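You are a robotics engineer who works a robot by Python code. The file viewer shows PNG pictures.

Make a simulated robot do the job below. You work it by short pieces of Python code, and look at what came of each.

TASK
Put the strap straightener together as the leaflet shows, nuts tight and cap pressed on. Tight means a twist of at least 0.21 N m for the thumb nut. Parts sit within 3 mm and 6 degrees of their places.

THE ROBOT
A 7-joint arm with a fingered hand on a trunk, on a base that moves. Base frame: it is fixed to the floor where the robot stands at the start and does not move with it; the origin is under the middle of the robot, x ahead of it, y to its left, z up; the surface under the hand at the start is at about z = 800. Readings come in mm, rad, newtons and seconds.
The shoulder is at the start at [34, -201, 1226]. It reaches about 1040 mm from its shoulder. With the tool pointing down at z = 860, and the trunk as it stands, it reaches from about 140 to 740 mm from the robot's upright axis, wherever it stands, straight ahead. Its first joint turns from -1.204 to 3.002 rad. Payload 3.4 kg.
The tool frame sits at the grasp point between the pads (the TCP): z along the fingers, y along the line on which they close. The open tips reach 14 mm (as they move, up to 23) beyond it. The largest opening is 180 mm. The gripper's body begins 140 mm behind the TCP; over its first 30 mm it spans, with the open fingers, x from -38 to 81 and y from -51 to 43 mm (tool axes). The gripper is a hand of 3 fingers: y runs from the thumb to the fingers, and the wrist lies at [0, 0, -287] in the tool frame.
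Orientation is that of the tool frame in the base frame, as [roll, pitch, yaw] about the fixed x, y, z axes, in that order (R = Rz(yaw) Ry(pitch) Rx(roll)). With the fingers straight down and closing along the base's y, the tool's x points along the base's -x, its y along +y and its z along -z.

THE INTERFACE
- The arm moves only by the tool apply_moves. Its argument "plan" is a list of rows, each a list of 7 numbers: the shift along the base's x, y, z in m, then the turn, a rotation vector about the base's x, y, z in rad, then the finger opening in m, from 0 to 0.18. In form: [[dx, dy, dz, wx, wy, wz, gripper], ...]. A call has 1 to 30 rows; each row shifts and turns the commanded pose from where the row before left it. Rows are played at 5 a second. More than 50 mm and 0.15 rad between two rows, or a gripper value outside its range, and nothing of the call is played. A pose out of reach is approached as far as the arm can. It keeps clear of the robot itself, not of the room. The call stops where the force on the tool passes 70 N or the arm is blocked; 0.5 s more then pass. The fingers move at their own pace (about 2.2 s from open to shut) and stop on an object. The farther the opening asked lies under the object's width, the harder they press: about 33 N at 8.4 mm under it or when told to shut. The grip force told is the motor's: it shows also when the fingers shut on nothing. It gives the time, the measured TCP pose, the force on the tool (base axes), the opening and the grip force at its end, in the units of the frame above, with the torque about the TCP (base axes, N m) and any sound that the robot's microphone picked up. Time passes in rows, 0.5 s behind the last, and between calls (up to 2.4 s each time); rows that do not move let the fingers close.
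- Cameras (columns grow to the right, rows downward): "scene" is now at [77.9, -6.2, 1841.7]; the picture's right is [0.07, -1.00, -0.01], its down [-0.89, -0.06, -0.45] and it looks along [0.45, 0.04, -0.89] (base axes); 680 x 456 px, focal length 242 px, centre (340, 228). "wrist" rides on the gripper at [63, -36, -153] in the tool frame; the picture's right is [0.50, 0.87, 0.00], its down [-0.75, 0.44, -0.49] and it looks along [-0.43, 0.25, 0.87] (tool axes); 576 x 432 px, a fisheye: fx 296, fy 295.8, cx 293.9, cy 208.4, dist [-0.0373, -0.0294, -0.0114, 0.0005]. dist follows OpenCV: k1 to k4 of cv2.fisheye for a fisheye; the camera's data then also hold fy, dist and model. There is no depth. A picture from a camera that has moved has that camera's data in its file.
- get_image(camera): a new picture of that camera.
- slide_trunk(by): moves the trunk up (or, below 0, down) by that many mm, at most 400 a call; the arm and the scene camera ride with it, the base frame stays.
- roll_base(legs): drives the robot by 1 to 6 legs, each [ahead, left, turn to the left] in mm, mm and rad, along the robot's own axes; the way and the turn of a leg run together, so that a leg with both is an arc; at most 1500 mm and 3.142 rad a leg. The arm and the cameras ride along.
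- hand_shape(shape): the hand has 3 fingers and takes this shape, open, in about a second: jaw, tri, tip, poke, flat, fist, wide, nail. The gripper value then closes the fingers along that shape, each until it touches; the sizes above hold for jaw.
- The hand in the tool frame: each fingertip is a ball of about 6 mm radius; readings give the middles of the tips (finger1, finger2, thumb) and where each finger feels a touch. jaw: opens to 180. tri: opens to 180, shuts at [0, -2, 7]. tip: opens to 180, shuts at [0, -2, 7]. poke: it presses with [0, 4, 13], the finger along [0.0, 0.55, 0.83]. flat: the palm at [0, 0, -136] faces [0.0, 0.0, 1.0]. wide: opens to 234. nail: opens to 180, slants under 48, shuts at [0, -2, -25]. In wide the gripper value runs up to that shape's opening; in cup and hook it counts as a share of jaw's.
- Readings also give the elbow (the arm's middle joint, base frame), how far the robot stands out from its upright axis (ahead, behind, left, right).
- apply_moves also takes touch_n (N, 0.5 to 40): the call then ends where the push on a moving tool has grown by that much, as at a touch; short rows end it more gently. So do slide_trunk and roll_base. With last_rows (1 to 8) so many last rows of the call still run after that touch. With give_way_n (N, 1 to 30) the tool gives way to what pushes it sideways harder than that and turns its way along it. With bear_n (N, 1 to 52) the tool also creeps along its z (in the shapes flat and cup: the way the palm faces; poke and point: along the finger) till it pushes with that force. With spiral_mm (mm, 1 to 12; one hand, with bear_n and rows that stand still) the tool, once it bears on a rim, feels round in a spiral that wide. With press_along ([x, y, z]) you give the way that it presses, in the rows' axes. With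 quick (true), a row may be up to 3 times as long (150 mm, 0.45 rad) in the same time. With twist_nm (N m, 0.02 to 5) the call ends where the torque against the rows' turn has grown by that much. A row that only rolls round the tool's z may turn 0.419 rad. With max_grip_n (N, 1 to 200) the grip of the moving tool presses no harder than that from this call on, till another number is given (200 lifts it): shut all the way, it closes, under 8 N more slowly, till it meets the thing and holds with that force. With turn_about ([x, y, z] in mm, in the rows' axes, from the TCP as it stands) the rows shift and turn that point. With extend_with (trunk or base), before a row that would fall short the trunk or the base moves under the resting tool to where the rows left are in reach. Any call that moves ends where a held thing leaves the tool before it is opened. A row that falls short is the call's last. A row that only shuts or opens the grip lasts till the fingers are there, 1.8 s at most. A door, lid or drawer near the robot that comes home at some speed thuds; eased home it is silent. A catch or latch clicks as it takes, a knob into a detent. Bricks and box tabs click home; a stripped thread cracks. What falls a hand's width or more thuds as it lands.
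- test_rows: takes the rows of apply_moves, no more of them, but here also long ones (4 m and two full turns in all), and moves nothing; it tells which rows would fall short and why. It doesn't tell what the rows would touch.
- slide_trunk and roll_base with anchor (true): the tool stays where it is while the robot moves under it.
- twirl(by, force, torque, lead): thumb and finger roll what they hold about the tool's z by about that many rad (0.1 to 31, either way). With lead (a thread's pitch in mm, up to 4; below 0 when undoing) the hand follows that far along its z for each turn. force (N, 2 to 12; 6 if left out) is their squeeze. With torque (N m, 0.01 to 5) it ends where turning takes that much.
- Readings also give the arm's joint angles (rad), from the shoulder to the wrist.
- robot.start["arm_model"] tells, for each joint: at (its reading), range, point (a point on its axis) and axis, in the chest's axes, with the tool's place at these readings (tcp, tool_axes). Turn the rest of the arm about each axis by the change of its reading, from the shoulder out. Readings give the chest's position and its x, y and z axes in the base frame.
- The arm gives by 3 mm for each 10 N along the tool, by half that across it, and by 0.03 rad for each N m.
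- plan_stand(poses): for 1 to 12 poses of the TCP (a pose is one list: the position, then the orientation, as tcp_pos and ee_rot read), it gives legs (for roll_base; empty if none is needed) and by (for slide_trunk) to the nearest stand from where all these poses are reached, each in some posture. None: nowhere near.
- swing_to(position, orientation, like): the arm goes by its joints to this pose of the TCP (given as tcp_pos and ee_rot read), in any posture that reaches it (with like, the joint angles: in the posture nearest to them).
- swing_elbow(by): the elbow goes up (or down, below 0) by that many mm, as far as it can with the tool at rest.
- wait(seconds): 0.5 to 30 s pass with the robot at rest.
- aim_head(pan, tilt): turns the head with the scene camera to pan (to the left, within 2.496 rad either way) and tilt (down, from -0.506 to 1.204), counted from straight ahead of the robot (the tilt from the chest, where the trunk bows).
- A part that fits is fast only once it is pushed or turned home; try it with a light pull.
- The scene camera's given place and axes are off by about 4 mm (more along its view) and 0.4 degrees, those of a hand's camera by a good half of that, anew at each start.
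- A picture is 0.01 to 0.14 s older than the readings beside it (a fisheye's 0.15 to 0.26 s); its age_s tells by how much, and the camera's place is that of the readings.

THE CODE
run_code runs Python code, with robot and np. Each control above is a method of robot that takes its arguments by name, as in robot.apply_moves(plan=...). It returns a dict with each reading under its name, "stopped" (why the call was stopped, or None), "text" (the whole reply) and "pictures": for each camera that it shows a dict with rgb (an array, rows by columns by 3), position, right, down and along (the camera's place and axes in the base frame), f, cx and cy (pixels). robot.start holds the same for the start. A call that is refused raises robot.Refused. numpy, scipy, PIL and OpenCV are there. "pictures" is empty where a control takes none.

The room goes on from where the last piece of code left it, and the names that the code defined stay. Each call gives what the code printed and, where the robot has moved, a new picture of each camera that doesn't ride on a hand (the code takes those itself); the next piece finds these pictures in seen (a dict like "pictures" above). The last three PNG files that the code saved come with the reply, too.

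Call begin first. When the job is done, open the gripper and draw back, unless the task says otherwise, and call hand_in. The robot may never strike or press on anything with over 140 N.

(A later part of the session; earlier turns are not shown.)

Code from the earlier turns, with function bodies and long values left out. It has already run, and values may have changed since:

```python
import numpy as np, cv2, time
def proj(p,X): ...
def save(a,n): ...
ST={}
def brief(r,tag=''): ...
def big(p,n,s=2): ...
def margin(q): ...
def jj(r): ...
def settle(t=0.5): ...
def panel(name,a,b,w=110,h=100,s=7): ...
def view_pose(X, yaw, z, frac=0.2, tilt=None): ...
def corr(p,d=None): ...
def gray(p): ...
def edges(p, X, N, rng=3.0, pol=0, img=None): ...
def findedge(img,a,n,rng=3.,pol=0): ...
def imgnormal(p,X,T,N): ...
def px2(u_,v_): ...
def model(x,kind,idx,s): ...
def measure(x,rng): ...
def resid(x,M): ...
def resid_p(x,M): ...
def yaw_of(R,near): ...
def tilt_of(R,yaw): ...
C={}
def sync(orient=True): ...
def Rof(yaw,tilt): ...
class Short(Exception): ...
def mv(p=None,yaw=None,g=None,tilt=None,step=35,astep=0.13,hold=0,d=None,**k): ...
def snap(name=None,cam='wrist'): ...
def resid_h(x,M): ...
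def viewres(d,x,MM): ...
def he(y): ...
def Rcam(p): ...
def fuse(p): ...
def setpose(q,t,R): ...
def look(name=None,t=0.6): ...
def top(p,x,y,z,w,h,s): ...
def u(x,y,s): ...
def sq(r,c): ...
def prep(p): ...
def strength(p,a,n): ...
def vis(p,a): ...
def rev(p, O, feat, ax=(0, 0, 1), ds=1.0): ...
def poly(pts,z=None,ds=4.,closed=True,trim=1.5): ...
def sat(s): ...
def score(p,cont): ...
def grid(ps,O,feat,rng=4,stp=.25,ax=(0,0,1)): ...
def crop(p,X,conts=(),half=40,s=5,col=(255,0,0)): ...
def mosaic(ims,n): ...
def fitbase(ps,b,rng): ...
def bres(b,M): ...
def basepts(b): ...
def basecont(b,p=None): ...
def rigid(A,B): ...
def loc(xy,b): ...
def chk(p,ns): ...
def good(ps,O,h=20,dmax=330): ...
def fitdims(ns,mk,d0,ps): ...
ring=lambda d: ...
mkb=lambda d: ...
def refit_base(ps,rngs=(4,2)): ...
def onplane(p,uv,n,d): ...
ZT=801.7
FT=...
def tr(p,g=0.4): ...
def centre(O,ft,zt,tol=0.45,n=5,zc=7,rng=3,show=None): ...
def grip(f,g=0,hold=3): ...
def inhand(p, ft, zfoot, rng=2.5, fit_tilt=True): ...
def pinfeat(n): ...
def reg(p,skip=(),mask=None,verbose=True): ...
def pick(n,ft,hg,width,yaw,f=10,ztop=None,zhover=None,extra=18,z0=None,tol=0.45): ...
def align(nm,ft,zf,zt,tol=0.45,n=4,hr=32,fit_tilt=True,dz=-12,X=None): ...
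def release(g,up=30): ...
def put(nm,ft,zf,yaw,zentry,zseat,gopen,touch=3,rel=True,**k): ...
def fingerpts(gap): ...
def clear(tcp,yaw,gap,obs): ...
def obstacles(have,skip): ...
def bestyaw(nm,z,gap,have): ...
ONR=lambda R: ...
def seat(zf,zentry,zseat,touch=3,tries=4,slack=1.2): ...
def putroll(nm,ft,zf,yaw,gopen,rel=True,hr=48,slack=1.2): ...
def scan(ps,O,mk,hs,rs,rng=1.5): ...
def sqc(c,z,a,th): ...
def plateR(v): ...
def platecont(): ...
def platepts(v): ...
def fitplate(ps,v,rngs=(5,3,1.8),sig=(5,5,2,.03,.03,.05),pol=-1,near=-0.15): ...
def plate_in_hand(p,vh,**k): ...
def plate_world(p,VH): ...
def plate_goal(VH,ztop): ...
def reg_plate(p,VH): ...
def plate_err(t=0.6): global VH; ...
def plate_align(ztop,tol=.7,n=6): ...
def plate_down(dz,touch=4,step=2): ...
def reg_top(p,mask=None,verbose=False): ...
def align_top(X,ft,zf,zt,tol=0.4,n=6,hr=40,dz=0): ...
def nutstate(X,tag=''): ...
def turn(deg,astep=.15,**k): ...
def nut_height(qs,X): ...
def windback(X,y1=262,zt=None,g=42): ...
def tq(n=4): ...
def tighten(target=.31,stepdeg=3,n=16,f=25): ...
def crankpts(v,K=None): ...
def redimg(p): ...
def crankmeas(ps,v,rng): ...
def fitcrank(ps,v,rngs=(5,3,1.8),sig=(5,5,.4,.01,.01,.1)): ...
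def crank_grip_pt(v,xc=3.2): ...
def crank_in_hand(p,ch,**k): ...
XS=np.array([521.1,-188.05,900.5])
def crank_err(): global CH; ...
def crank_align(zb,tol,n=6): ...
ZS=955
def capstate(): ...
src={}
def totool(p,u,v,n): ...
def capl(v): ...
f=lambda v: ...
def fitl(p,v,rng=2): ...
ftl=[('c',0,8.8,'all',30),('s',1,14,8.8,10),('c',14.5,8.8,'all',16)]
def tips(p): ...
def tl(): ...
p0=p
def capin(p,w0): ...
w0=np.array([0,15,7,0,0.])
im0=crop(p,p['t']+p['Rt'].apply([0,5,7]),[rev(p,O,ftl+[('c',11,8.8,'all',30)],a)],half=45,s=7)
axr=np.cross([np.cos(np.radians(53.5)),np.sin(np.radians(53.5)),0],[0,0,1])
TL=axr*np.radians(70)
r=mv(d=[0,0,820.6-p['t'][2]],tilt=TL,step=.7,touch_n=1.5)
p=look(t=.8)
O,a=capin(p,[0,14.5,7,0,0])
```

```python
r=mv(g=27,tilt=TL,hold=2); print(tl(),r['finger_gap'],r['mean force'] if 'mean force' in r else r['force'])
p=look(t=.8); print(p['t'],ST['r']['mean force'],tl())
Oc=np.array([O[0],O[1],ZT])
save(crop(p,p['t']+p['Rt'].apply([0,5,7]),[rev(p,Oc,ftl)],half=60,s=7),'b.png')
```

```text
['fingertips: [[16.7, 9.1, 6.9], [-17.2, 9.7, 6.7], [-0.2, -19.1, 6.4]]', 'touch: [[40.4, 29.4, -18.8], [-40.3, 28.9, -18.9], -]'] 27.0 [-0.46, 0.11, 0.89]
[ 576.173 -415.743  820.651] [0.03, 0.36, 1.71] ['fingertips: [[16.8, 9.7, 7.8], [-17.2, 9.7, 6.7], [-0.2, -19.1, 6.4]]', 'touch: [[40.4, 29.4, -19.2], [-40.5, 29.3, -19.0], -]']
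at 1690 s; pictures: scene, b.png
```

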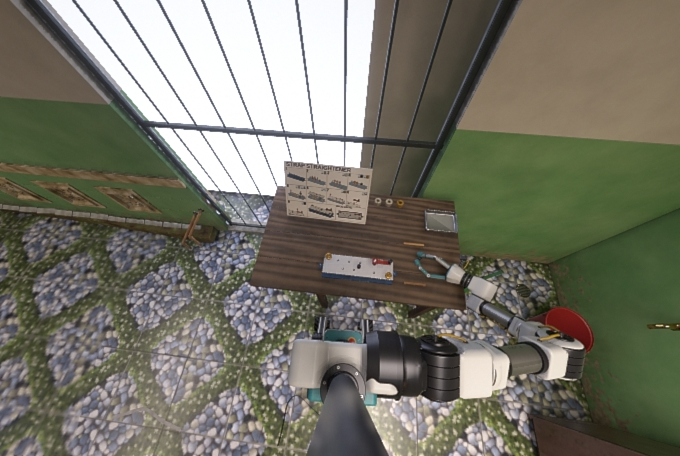

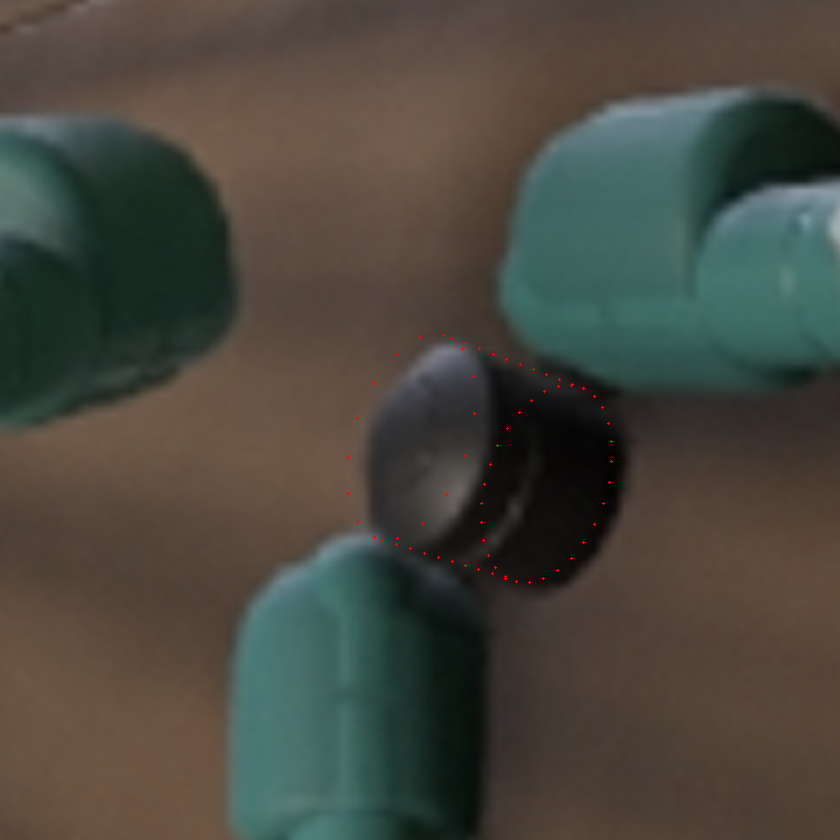

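```python
r=mv(d=[0,0,2.5],tilt=TL,step=1.5,hold=1)
r=mv(d=[0,0,2],g=33,tilt=TL,step=1,hold=1)
r=mv(d=[0,0,5],g=40,tilt=TL,step=2.5)
r=mv(d=[0,0,45],tilt=TL,step=10); print(tl())
r=mv([585,-405,890],tilt=TL)
r=mv([585,-405,890],astep=.1); jj(r)
r=mv([Oc[0],Oc[1],860],57,g=44); jj(r)
p=look(t=.8); tr(p,.7)
ftc=[('c',14.5,8.8,'all',32),('s',2,13,8.8,6),('c',0,8.8,'near',32)]
Q,sc=grid([p],Oc,ftc,6); print(Q,sc)
save(crop(p,Q+[0,0,8],[rev(p,Q,ftc)],half=60,s=7),'b.png')
```

```text
['fingertips: [[22.7, 13.3, 7.3], [-22.7, 13.3, 6.7], [-0.4, -27.5, 7.4]]']
    q [1.162, 1.176, -1.365, 1.702, -1.763, 1.41, -0.414] el [295.2, -601.6, 1244.5] ch [116.9, -63.2, 1310.7]
    q [1.042, 1.176, -1.292, 1.684, -1.803, 1.381, 1.073] el [287.2, -603.1, 1229.0] ch [116.9, -63.6, 1310.7]
[ 577.652 -413.525  801.7  ] 0.40020543273137066
at 1701 s; pictures: scene, b.png
```

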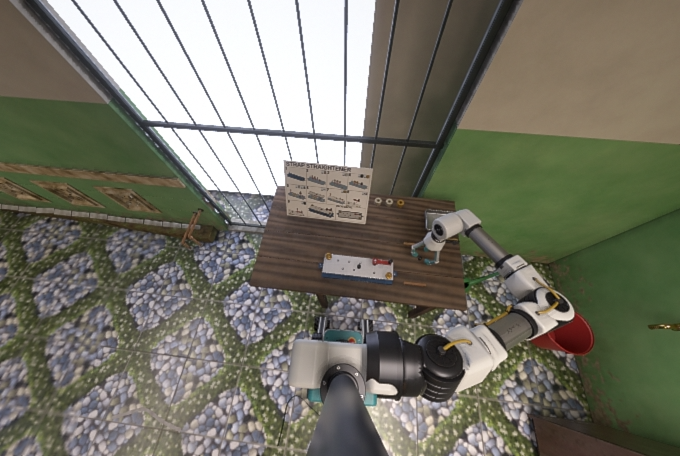

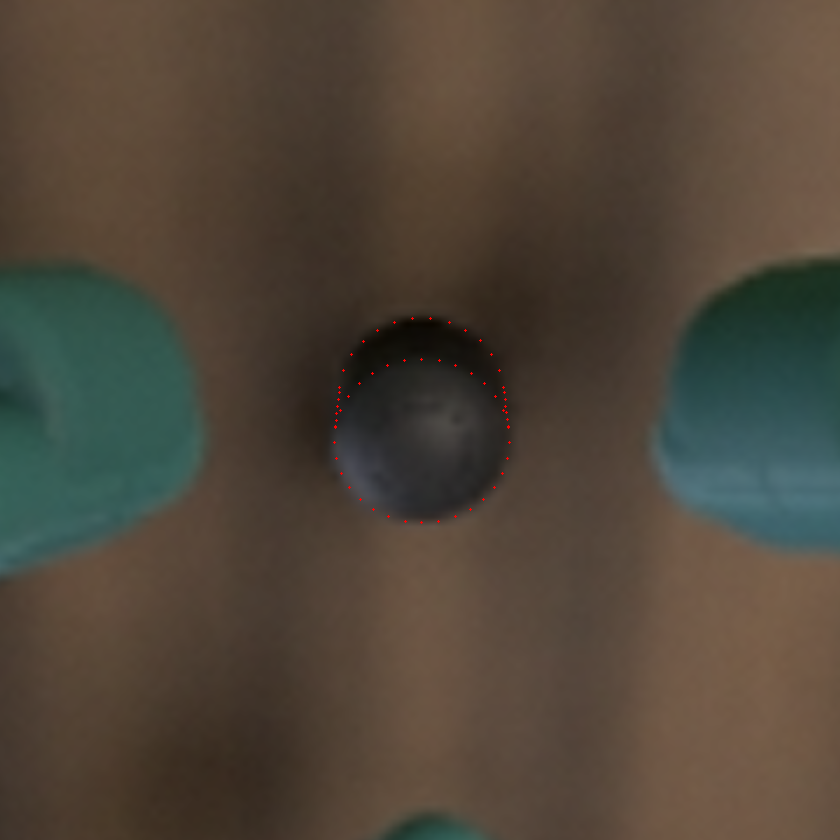

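```python
r=mv([Q[0],Q[1],None],g=34)
zg=ZT+8.5+7
r=mv([None,None,zg+1],step=5,touch_n=3); brief(r)
Q,p=centre(Q,ftc,zg,tol=.4)
im0=crop(p,Q+[0,0,8],[rev(p,Q,ftc)],half=50,s=6)
r=grip(5,hold=5); print(tl())
p=look(t=.7); zf=p['t'][2]-ZT; print(zf,C['p'][2]-ZT,ST['r']['mean force'])
mv(d=[0,0,12],step=4); p=look(t=.7); print(tl())
f0,a0,sc,im=inhand(p,FT['c'],zf,4,False); print(f0,sc)
save(mosaic([im0,im[60:660,60:660]],2),'b.png')
```

```text
p [ 579.  -414.1  817.8] rot [ 3.142  0.    -2.144] F [0.5, 0.4, -0.2] T [0.0, 0.0, -0.02] gap 33.7 gf 0.1 stop: None
   centre [ 577.79 -412.73] sc 0.45 err [-0.99  1.52] -0.8 tilt [-1.1 -1.3]
   centre [ 576.9  -414.11] sc 0.43 err [-0.64 -0.57] 0.1 tilt [-2.1 -1.2]
   centre [ 577.41 -413.43] sc 0.42 err [0.49 0.06] -1.1 tilt [-0.7 -2.1]
   centre [ 578.04 -413.38] sc 0.43 err [-0.5  -0.11] 0.7 tilt [-1.7 -0.3]
   centre [ 576.59 -413.06] sc 0.46 err [ 0.56 -0.19] 0.8 tilt [-0.5 -1.3]
grip p [ 576.6 -412.8  816.6] rot [-3.139  0.    -2.146] F [0.2, -0.8, -0.1] T [0.02, 0.0, -0.02] gap 15.2 gf 4.4 stop: None
['fingertips: [[12.0, 6.8, 6.7], [-11.5, 6.5, 7.1], [-0.2, -11.6, 5.7]]', 'touch: [[7.7, 6.7, 6.8], [-8.5, 4.0, 5.8], [-0.3, -6.5, 6.5]]']
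14.731824900277616 15.737496057361795 [-0.2, 0.02, 0.02]
['fingertips: [[12.0, 6.8, 6.7], [-12.1, 6.9, 6.8], [0.2, -12.2, 6.9]]', 'touch: [[7.8, 4.7, 6.9], [-7.8, 5.0, 6.2], [0.0, -8.1, 6.1]]']
[-0.728  1.379 14.732] 0.5181885477437519
at 1714 s; pictures: scene, b.png
```

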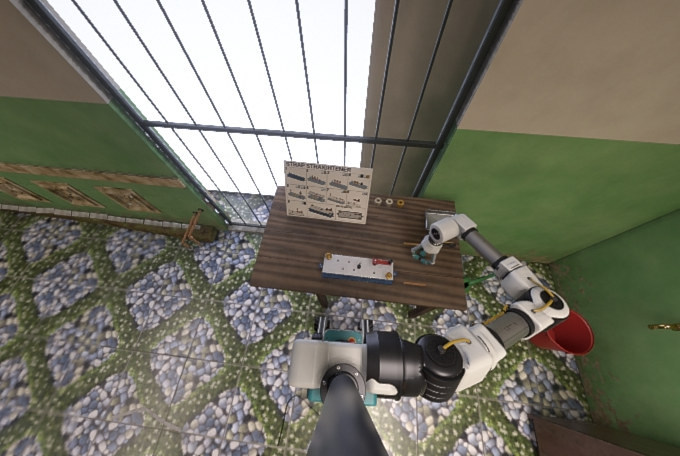

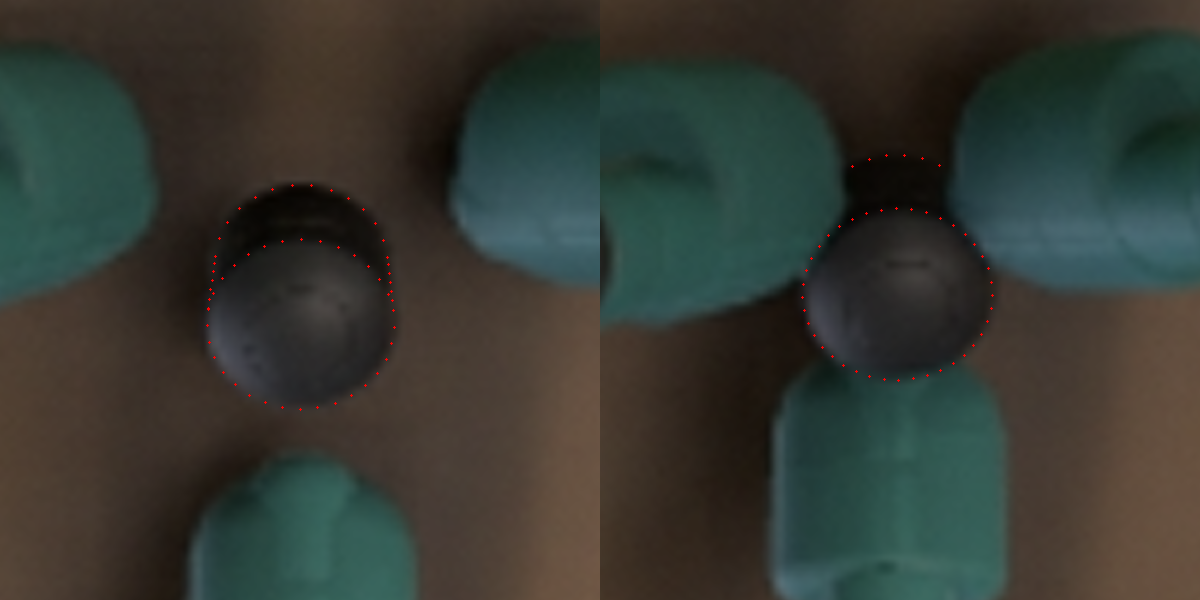

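```python
zf=15.0
mv([None,None,ZS+5],step=20); r=mv([XS[0],XS[1],ZS+5],57,step=25); jj(r); print(tl())
settle(3)
q,ft_,im=capstate()
tipf=[('c',0,4,'all',24),('c',11,2.25,'all',12)]
Xh=np.array([XS[0],XS[1],889.5])
save(mosaic([crop(q,Xh+[0,0,5],[rev(q,Xh,tipf)],half=45,s=8),crop(q,Xh+[0,0,5],[],half=45,s=8)],2),'b.png'); big(q,'a.png',1.5)
```

```text
q [1.21, 0.817, -1.288, 2.005, -1.798, 1.688, 1.71] el [402.3, -518.4, 1219.5] ch [116.7, -61.4, 1314.3]
['fingertips: [[12.0, 6.8, 6.7], [-11.2, 6.8, 6.4], [0.2, -12.2, 6.9]]', 'touch: [[7.7, 5.7, 6.7], [-7.2, 5.5, 6.0], [0.8, -6.9, 6.1]]']
   tcp [ 520.5 -188.6  960.6] foot [ -1.69   1.59 945.61] f0 [-1.07  1.92] F [-0.19, 0.02, -0.28] 14.1 4.9
at 1722 s; pictures: scene, b.png, a.png
```

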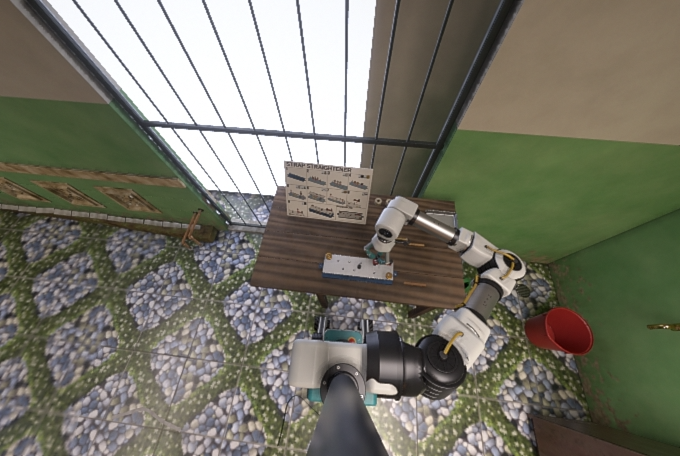

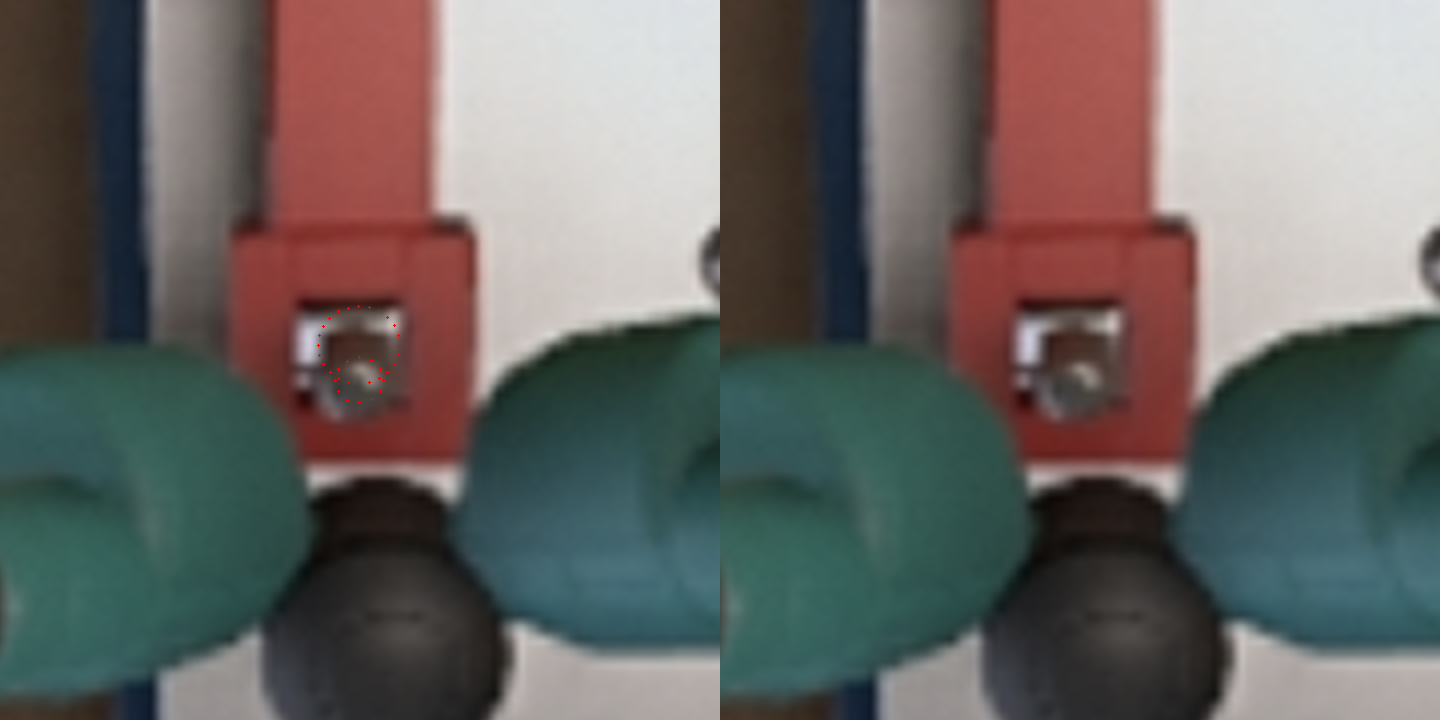

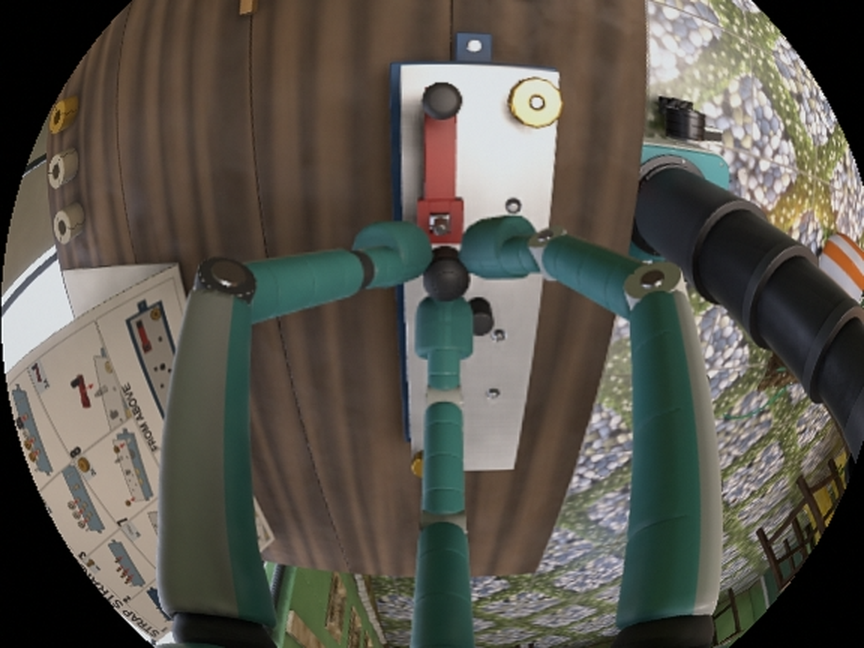

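```python
r=mv(d=[1.5,-1.4,0]); r=mv([None,None,921],step=8,touch_n=2); brief(r)
settle(1.5)
q,e,im,f0=align_top(np.array([XS[0],XS[1],0]),FT['c'],zf,920.5,tol=.35,n=7,hr=34)
q,ft_,im=capstate(); print(tl())
f1,a1,sc,im=inhand(ST['pic'],FT['c'],zf,4,True); print(f1,a1)
save(mosaic([crop(q,Xh+[0,0,12],[rev(q,Xh,tipf),rev(q,ft_,FT['c'])],half=45,s=8),crop(q,Xh+[0,0,12],[],half=45,s=8)],2),'b.png')
```

```text
p [ 523.7 -189.4  920.9] rot [ 3.139 -0.004 -2.147] F [-0.1, 0.7, 0.1] T [0.02, -0.01, 0.04] gap 14.9 gf 4.9 stop: None
   reg [-0.01 -0.06 -0.19 -0.15 -0.03  0.81] sd [0.12 0.14 0.23] 163
   align foot [-1.29  1.47] tilt [-1.5  5.4] sc 0.60 err [-1.38 -0.48] 0.2 gap 15.3
   align foot [-1.36  1.46] tilt [-1.4  5.1] sc 0.60 err [ 0.36 -0.24] 0.7 gap 15.3
   align foot [-1.36  1.65] tilt [-1.4  5. ] sc 0.58 err [ 0.5  -0.34] 0.7 gap 15.4
   align foot [-1.11  1.49] tilt [-0.5  5. ] sc 0.53 err [-0.52  1.  ] 0.7 gap 15.4
   align foot [-1.19  1.56] tilt [-1.8  4.4] sc 0.55 err [-0.36  0.12] 0.7 gap 15.4
   align foot [-1.38  1.65] tilt [-1.4  5. ] sc 0.62 err [-0.27 -1.03] 0.9 gap 15.4
   align foot [-1.35  1.59] tilt [-1.1  4.7] sc 0.65 err [-0.24 -0.94] -0.1 gap 15.4
   tcp [ 522.  -189.3  920.6] foot [  0.24   0.72 905.55] f0 [-1.19  1.51] F [0.15, -0.14, 0.19] 15.3 5.0
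['fingertips: [[12.1, 6.1, 7.3], [-10.6, 7.4, 7.5], [0.2, -12.2, 6.9]]', 'touch: [[8.0, 5.0, 6.5], [-8.1, 5.3, 5.8], [0.0, -7.4, 5.9]]']
[-1.313  1.502 15.   ] [ 0.007  0.008 -1.   ]
at 1733 s; pictures: scene, b.png
```

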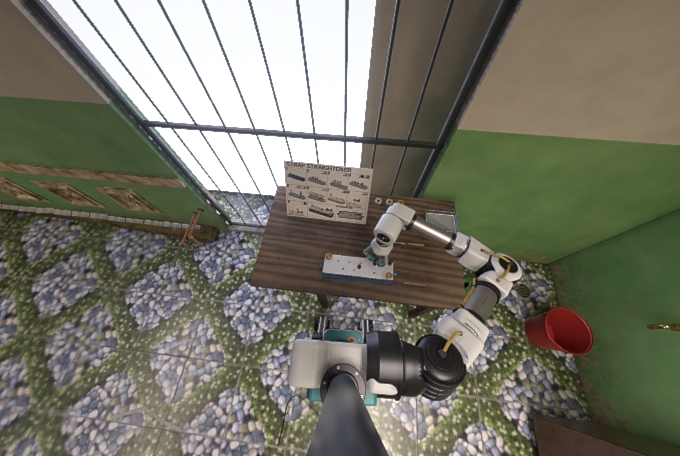

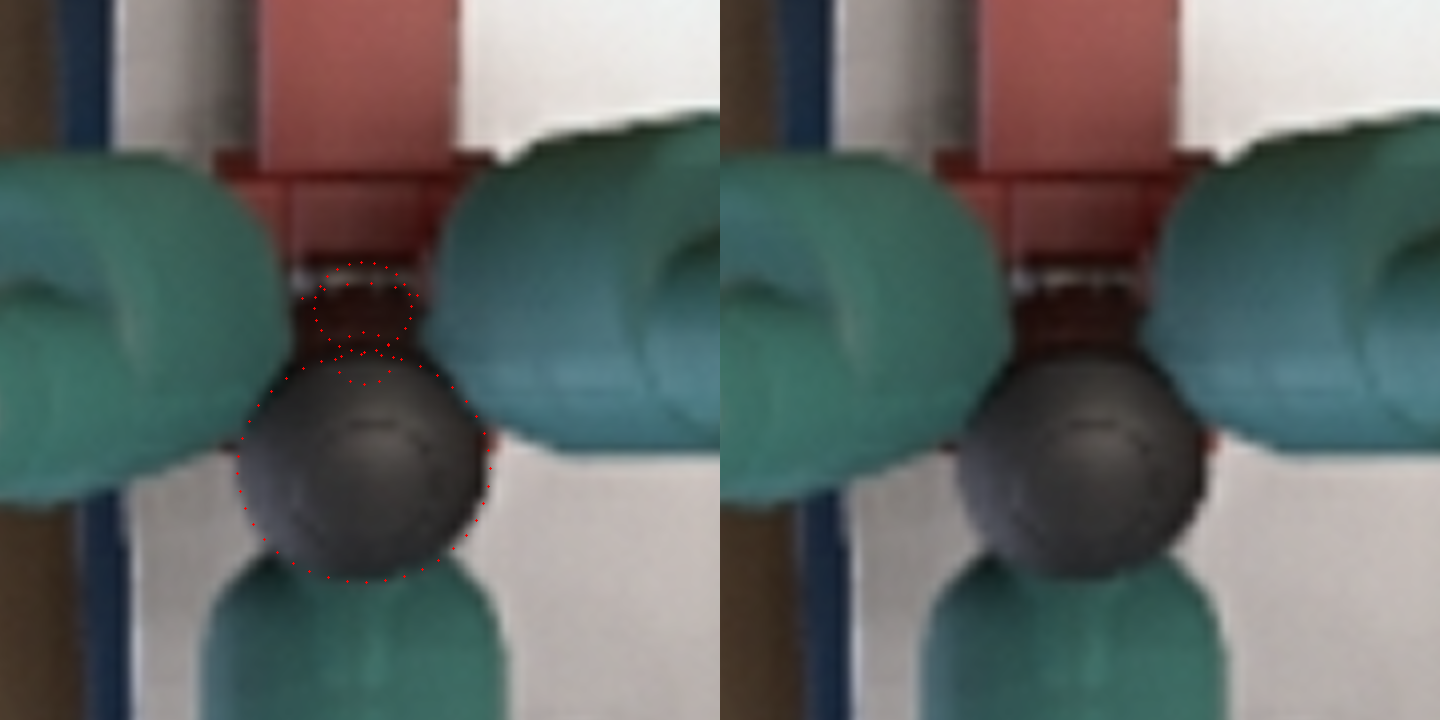

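```python
r=mv(d=[-.15,-.5,-3],step=1.5,touch_n=1.5)
ims=[]
for i in range(9):
    q,ft_,im=capstate(); F=np.array(ST['r']['mean force'])
    ims.append(crop(q,Xh+[0,0,12],[rev(q,ft_,FT['c'])],half=35,s=6))
    if np.linalg.norm(F)>1.0: break
    e=np.array(XS[:2])-ft_[:2]
    r=mv(d=[*(np.clip(e*.5,-.6,.6)),-1.0],step=.6,touch_n=1.5)
print(tl())
save(mosaic(ims[-6:],3),'b.png')
```

```text
tcp [ 521.8 -190.8  917.4] foot [ -0.03  -0.58 902.37] f0 [-1.35  1.61] F [0.38, 0.05, -0.16] 15.3 5.0
   tcp [ 521.7 -190.9  916.1] foot [ -0.29  -0.85 901.06] f0 [-1.08  1.71] F [-0.05, -0.04, -0.04] 15.0 4.7
   tcp [ 522.6 -189.9  915.2] foot [  0.6   -0.08 900.21] f0 [-0.85  1.58] F [0.03, -0.11, -0.29] 14.1 5.2
   tcp [ 522.6 -190.   915.3] foot [  0.88   0.22 900.26] f0 [-1.31  1.53] F [-0.18, 0.07, 0.13] 14.7 4.7
   tcp [ 521.5 -190.2  914.1] foot [ -0.45  -0.39 899.12] f0 [-0.92  1.54] F [-0.04, -0.1, 0.07] 15.2 4.6
   tcp [ 521.4 -190.4  913. ] foot [ -0.63  -0.41 897.95] f0 [-1.01  1.67] F [-0.13, -0.2, 0.33] 15.2 4.5
   tcp [ 522.  -189.6  912.2] foot [  0.19   0.34 897.18] f0 [-1.13  1.48] F [-0.16, 0.2, -0.12] 15.1 5.2
   tcp [ 521.9 -190.   910.9] foot [  0.09   0.2  895.91] f0 [-1.27  1.57] F [0.41, -0.27, 0.24] 15.1 4.8
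   tcp [ 522.8 -190.   909.8] foot [  1.1    0.11 894.77] f0 [-1.32  1.48] F [-0.28, -0.13, 0.36] 15.1 5.1
['fingertips: [[10.6, 6.4, 7.1], [-11.7, 7.5, 7.2], [0.2, -12.2, 6.9]]', 'touch: [[6.6, 6.2, 5.5], [-8.5, 4.7, 6.8], [-1.0, -8.1, 5.7]]']
at 1747 s; pictures: scene, b.png
```

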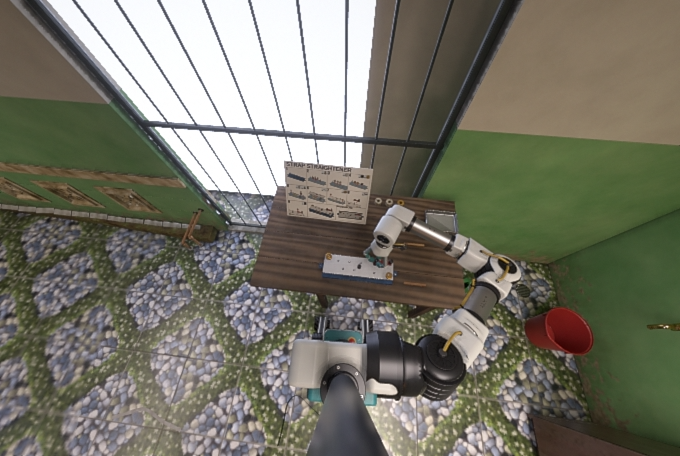

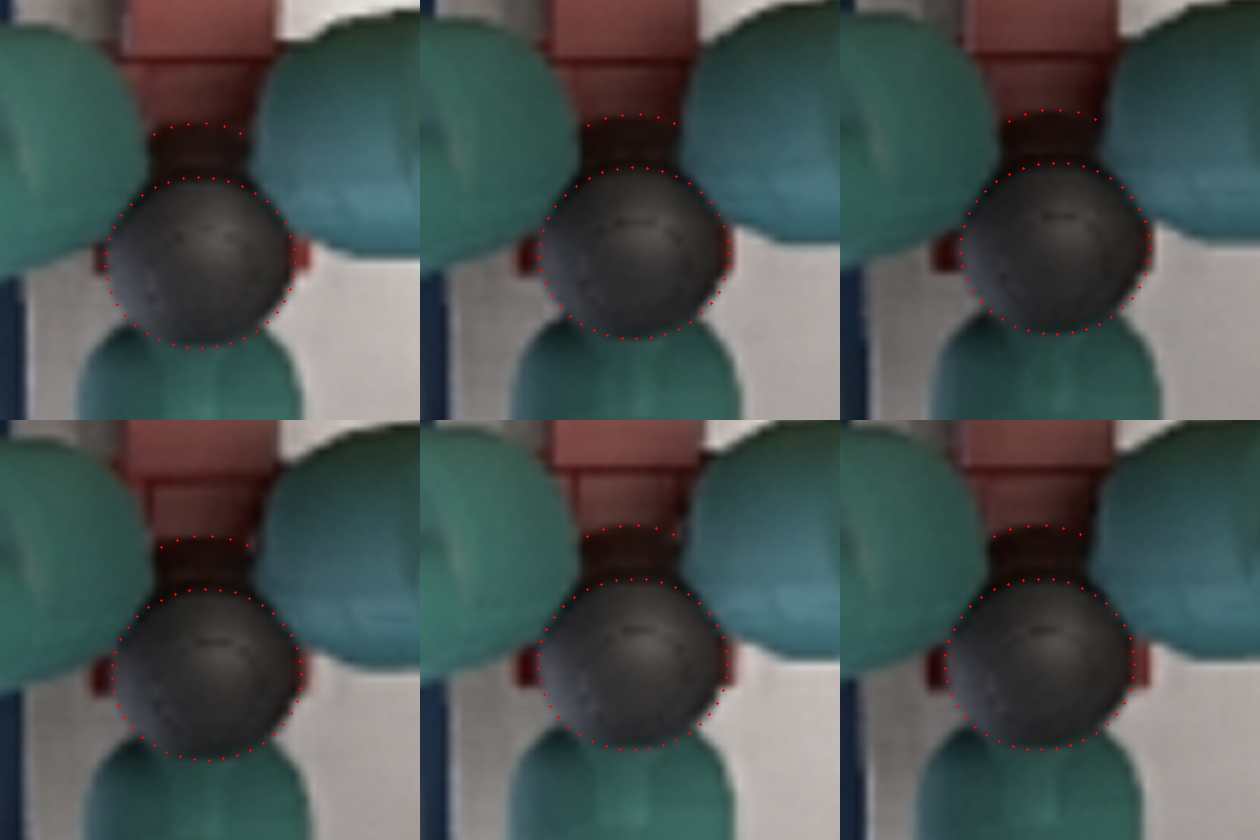

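```python
ims=[]
for i in range(7):
    q,ft_,im=capstate(); F=np.array(ST['r']['mean force'])
    ims.append(crop(q,Xh+[0,0,12],[rev(q,ft_,FT['c'])],half=35,s=6))
    if np.linalg.norm(F)>1.0 or i==6: break
    e=np.array(XS[:2])-ft_[:2]
    r=mv(d=[*(np.clip(e*.5,-.6,.6)),-.8],step=.5,touch_n=1.5)
print(tl())
save(mosaic(ims[-6:],3),'b.png')
```

```text
tcp [ 521.7 -190.2  908.6] foot [ -0.09  -0.   893.63] f0 [-1.26  1.59] F [0.29, -0.29, 0.01] 15.1 4.8
   tcp [ 520.9 -190.6  907.9] foot [ -1.11  -0.59 892.89] f0 [-1.    1.68] F [0.06, -0.07, -0.34] 15.6 5.1
   tcp [ 522.  -190.4  908. ] foot [  0.03  -0.49 893.  ] f0 [-1.    1.63] F [-0.05, -0.2, -0.13] 15.6 5.3
   tcp [ 521.7 -190.   905.9] foot [ -0.02   0.05 890.93] f0 [-1.18  1.45] F [-0.05, 0.2, -0.03] 15.2 4.9
   tcp [ 522.7 -190.   905.7] foot [  0.95  -0.02 890.74] f0 [-1.15  1.45] F [-0.18, -0.15, -0.06] 15.2 5.0
   tcp [ 521.5 -190.   905.1] foot [ -0.21   0.12 890.08] f0 [-1.3   1.52] F [-0.19, 0.12, 0.74] 15.2 5.1
   tcp [ 522.4 -190.1  904.8] foot [  0.63   0.25 889.8 ] f0 [-1.44  1.62] F [-0.23, 0.22, 2.06] 15.3 4.6
['fingertips: [[11.9, 6.5, 7.2], [-12.9, 7.4, 6.2], [0.2, -12.2, 6.9]]', 'touch: [[6.7, 5.6, 6.9], [-8.7, 5.1, 6.3], [-0.2, -8.0, 5.8]]']
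at 1757 s; pictures: scene, b.png
```

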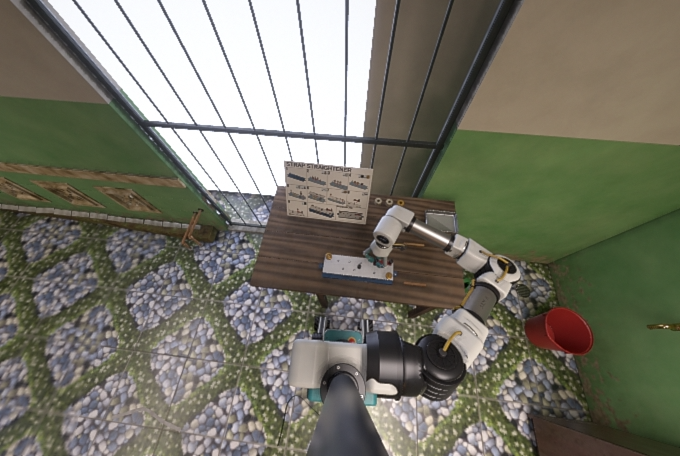

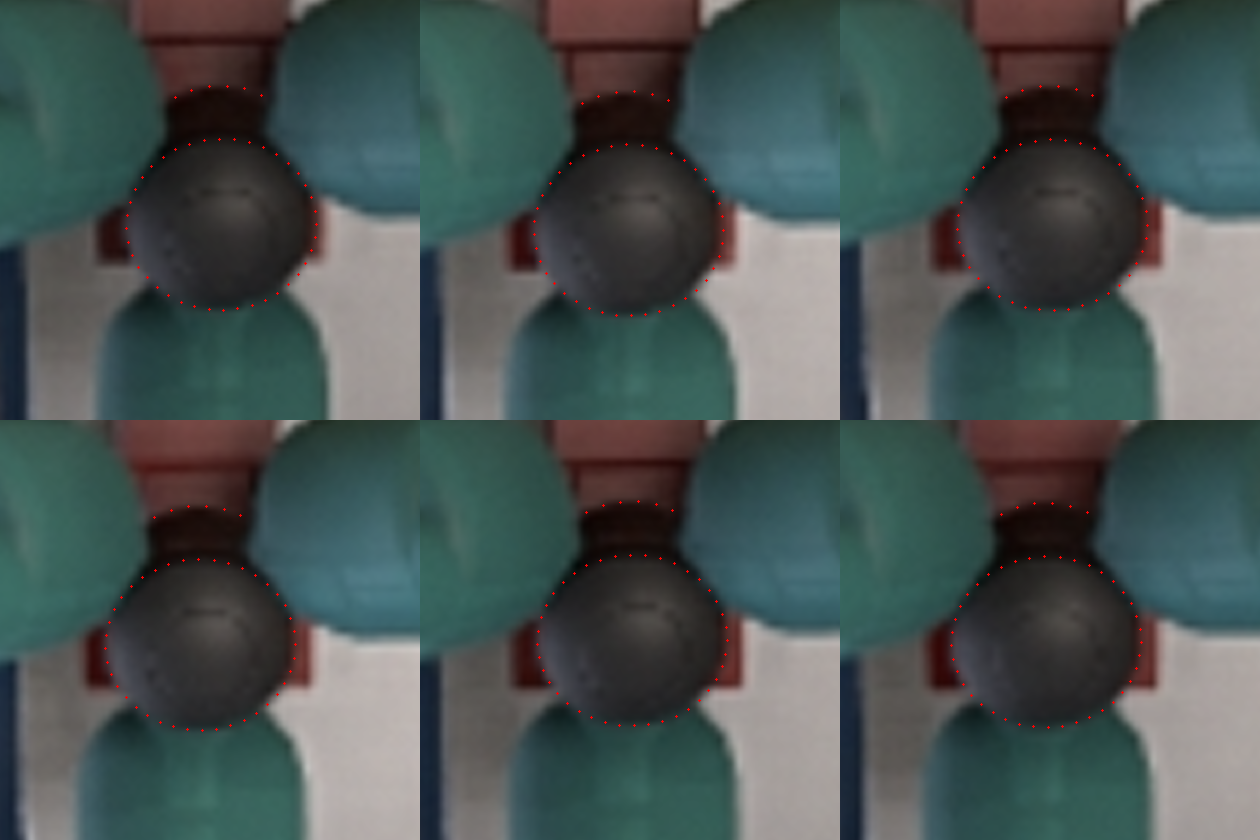

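```python
r=mv(d=[0,0,.5],g=30,hold=2); print(tl(),r['finger_gap'])
r=mv(d=[0,0,30],step=6,g=40); brief(r)
r=mv(g=60,hold=1)
p=look(t=.8); q=reg_top(p,mask=[(proj(p,Xh),25)],verbose=True)
Q,sc=grid([q],Xh,ftc,3); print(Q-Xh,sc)
save(mosaic([crop(q,Xh+[0,0,8],[rev(q,Xh,ftc)],half=45,s=8),crop(q,Xh+[0,0,8],[],half=45,s=8)],2),'b.png')
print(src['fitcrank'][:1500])
```

```text
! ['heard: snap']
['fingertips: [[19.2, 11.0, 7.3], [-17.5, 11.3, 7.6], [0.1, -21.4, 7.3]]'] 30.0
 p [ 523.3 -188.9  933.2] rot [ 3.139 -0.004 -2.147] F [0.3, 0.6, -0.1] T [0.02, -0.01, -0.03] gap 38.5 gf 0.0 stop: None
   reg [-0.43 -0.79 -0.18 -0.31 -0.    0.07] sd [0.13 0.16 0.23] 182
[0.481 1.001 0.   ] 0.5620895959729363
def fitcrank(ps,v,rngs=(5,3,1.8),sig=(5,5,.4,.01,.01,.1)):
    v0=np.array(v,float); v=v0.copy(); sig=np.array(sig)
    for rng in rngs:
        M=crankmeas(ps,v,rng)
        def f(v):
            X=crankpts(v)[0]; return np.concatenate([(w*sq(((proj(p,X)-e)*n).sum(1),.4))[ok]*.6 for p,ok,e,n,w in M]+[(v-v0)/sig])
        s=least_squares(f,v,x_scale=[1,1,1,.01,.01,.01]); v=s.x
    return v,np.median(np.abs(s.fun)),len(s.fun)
at 1761 s; pictures: scene, b.png
```

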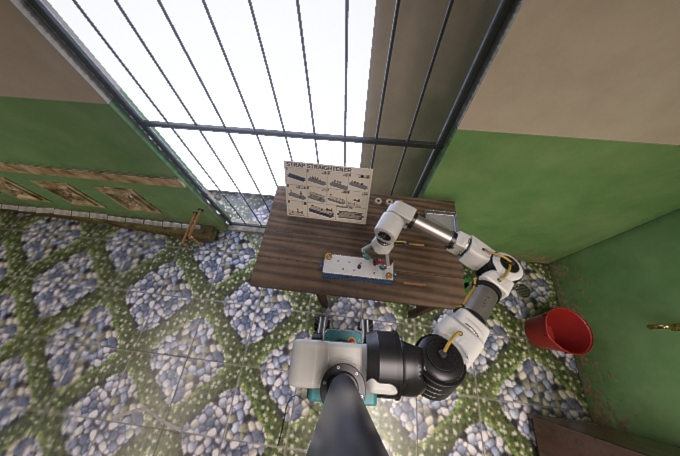

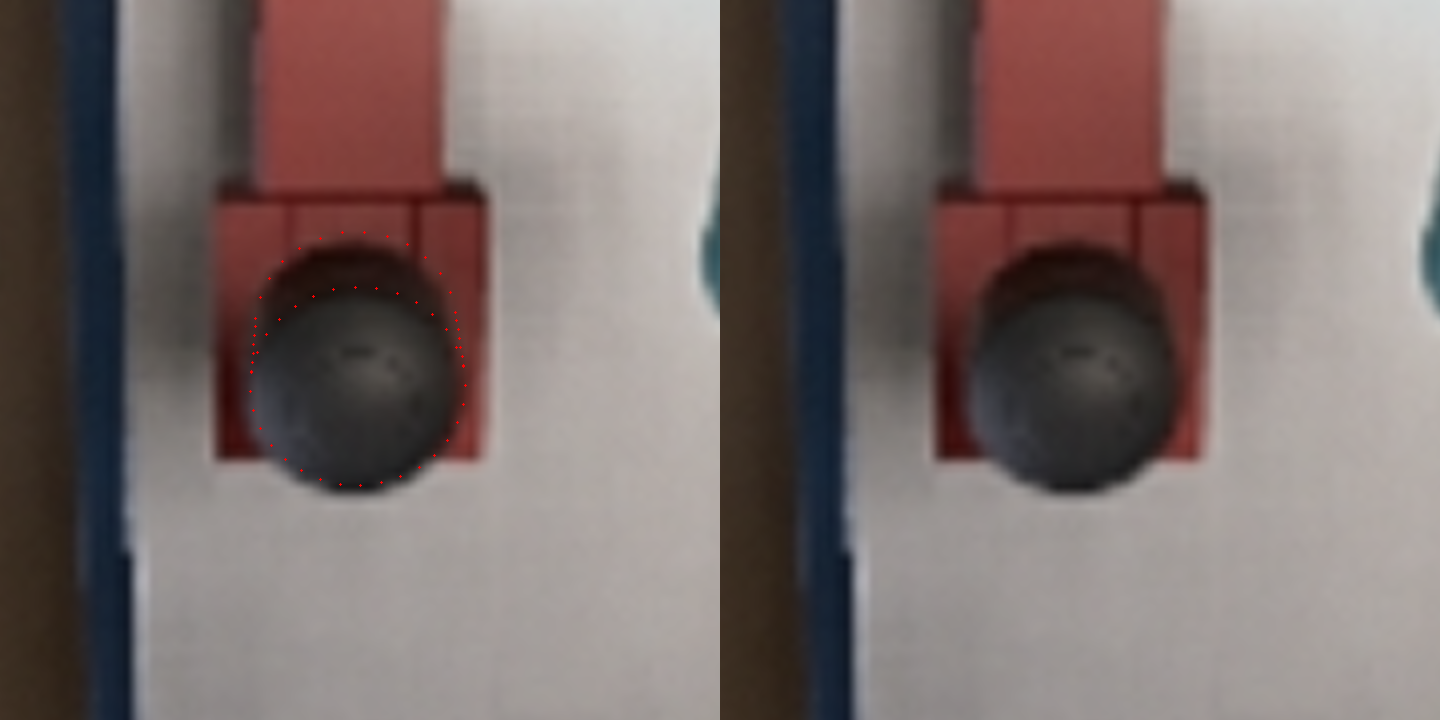

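```python
Qc=np.array([XS[0]+.3,XS[1]+.5])
r=mv([None,None,935],g=0,hold=4,max_grip_n=20); print(tl(),r['gripper_force'])
for i in range(3):
    p=look(t=.6); q=reg_top(p,mask=[(proj(p,p['t']),34)]); c=np.mean(ST['r']['fingertips'],0)
    e=Qc-(q['t']+q['Rt'].apply(c))[:2]; print(q['t'].round(1),e.round(2))
    if np.linalg.norm(e)<.7: break
    mv(d=[*(e*.8),0])
r=mv(d=[0,0,-9],step=3,touch_n=2)
r=mv(d=[0,0,-12],step=.7,touch_n=2); brief(r)
def st():
    p=look(t=.6); q=reg_top(p,mask=[(proj(p,p['t']),34)]); print(q['t'].round(2),ST['p'],ST['r']['mean force'],tl(),[l for l in ST['r']['text'].split('\n') if 'heard' in l]); return q
q=st()
for i in range(8):
    r=mv(d=[0,0,-1.5],step=.5); q=st()
    if ST['r']['mean force'][2]>22: break
save(crop(q,Xh+[0,0,8],[],half=60,s=6),'b.png')
```

```text
['fingertips: [[4.1, 2.6, 7.7], [-3.9, 2.9, 8.1], [-0.4, -2.8, 6.4]]'] 20.0
[ 522.2 -190.2  934.3] [-0.    1.91]
[ 522.  -188.2  934.4] [ 0.14 -0.09]
   ! ["stopped in row 9: the force on the tool changed by as much as was asked; the commanded pose now lies on the row's line, as far along as the tool got"]
 p [ 521.6 -188.6  922.6] rot [ 3.139 -0.004 -2.147] F [0.8, -0.8, 0.7] T [-0.03, 0.0, -0.03] gap 0.2 gf 19.9 stop: stopped in row 9: the force on the tool changed by as much as was asked; the commanded pose now lies on the row's line, as far along as the tool got
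[ 521.35 -188.38  922.22] [ 521.6 -188.8  922.6] [0.44, 0.1, 0.51] ['fingertips: [[4.1, 2.6, 7.7], [-3.9, 2.9, 8.1], [-0.4, -2.8, 6.4]]'] []
[ 521.37 -188.28  922.04] [ 521.6 -188.7  922.5] [0.24, 0.63, 2.52] ['fingertips: [[4.1, 2.6, 7.7], [-3.9, 2.9, 8.1], [-0.4, -2.8, 6.4]]'] []
[ 521.78 -188.59  921.94] [ 522.  -189.   922.4] [-0.06, 0.87, 5.35] ['fingertips: [[4.1, 2.6, 7.7], [-3.9, 2.9, 8.1], [-0.4, -2.8, 6.4]]'] []
[ 521.78 -187.89  921.64] [ 522.1 -188.3  921.4] [-0.86, -0.38, 9.41] ['fingertips: [[4.1, 2.6, 7.7], [-3.1, 3.1, 8.1], [-0.4, -2.8, 6.4]]'] []
[ 521.72 -187.72  921.52] [ 522.1 -188.1  921.3] [-0.88, -0.36, 11.82] ['fingertips: [[4.1, 2.6, 7.7], [-3.1, 3.1, 8.1], [-0.4, -2.8, 6.4]]'] []
[ 521.74 -187.92  921.44] [ 522.1 -188.3  921.2] [-1.35, 0.25, 13.66] ['fingertips: [[4.1, 2.6, 7.7], [-2.9, 3.2, 7.0], [-0.4, -2.8, 6.4]]'] []
[ 521.57 -187.35  921.32] [ 522.2 -187.4  922.3] [-1.44, -1.11, 18.2] ['fingertips: [[4.5, 2.2, 6.5], [-3.3, 1.8, 7.3], [0.3, -5.2, 5.8]]'] []
[ 521.5  -187.46  921.1 ] [ 522.1 -187.4  922.1] [-1.26, -0.46, 22.56] ['fingertips: [[4.5, 2.2, 6.5], [-3.3, 1.8, 7.3], [0.3, -5.2, 5.8]]'] []
at 1779 s; pictures: scene, b.png
```

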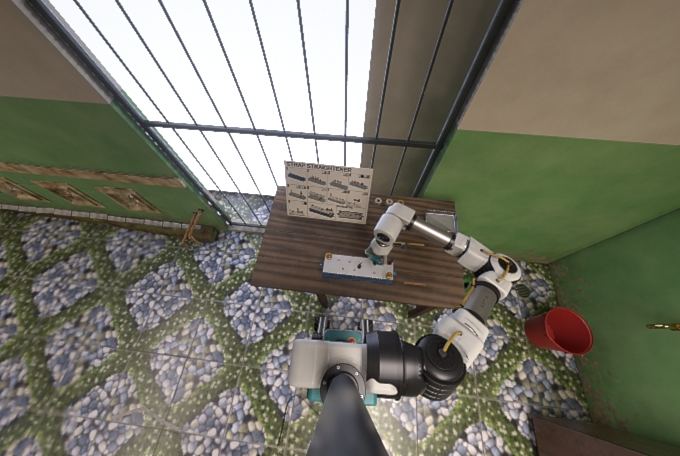

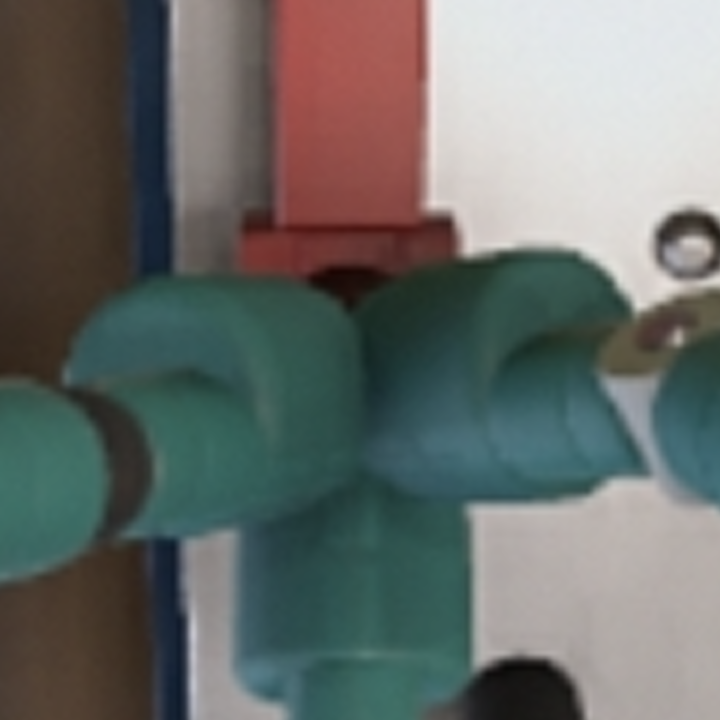

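```python
for i in range(4):
    r=mv(d=[0,0,-1.5],step=.5); q=st()
    if ST['r']['mean force'][2]>30: break
r=mv([None,None,924],step=2); r=mv([None,None,940],step=6); r=mv(g=60,hold=2,max_grip_n=6)
p=look(t=.8); q=reg_top(p,mask=[(proj(p,Xh),25)],verbose=True)
Q,sc=grid([q],Xh,ftc,3); print(Q-Xh,sc); KC=[q]
save(mosaic([crop(q,Xh+[0,0,8],[rev(q,Xh,ftc)],half=45,s=8),crop(q,Xh+[0,0,8],[],half=45,s=8)],2),'b.png')
```

```text
[ 521.65 -187.32  921.01] [ 522.2 -187.3  921.9] [-2.17, -0.53, 24.53] ['fingertips: [[4.5, 2.2, 6.5], [-3.3, 1.8, 7.3], [0.3, -5.2, 5.8]]'] []
[ 521.56 -187.08  920.92] [ 522.1 -187.2  921.8] [-2.06, -0.77, 27.06] ['fingertips: [[4.5, 2.2, 6.5], [-3.3, 1.8, 7.3], [0.3, -5.2, 5.8]]'] []
[ 521.26 -186.76  920.28] [ 522.  -186.7  919.5] [-2.22, -0.78, 31.09] ['fingertips: [[4.5, 2.2, 6.5], [-3.3, 1.8, 7.3], [0.3, -5.2, 5.8]]'] []
   reg [-0.03  0.08 -0.91 -0.29 -0.17 -0.43] sd [0.13 0.16 0.24] 179
[0.665 0.73  0.   ] 0.5538826752548056
at 1789 s; pictures: scene, b.png
```

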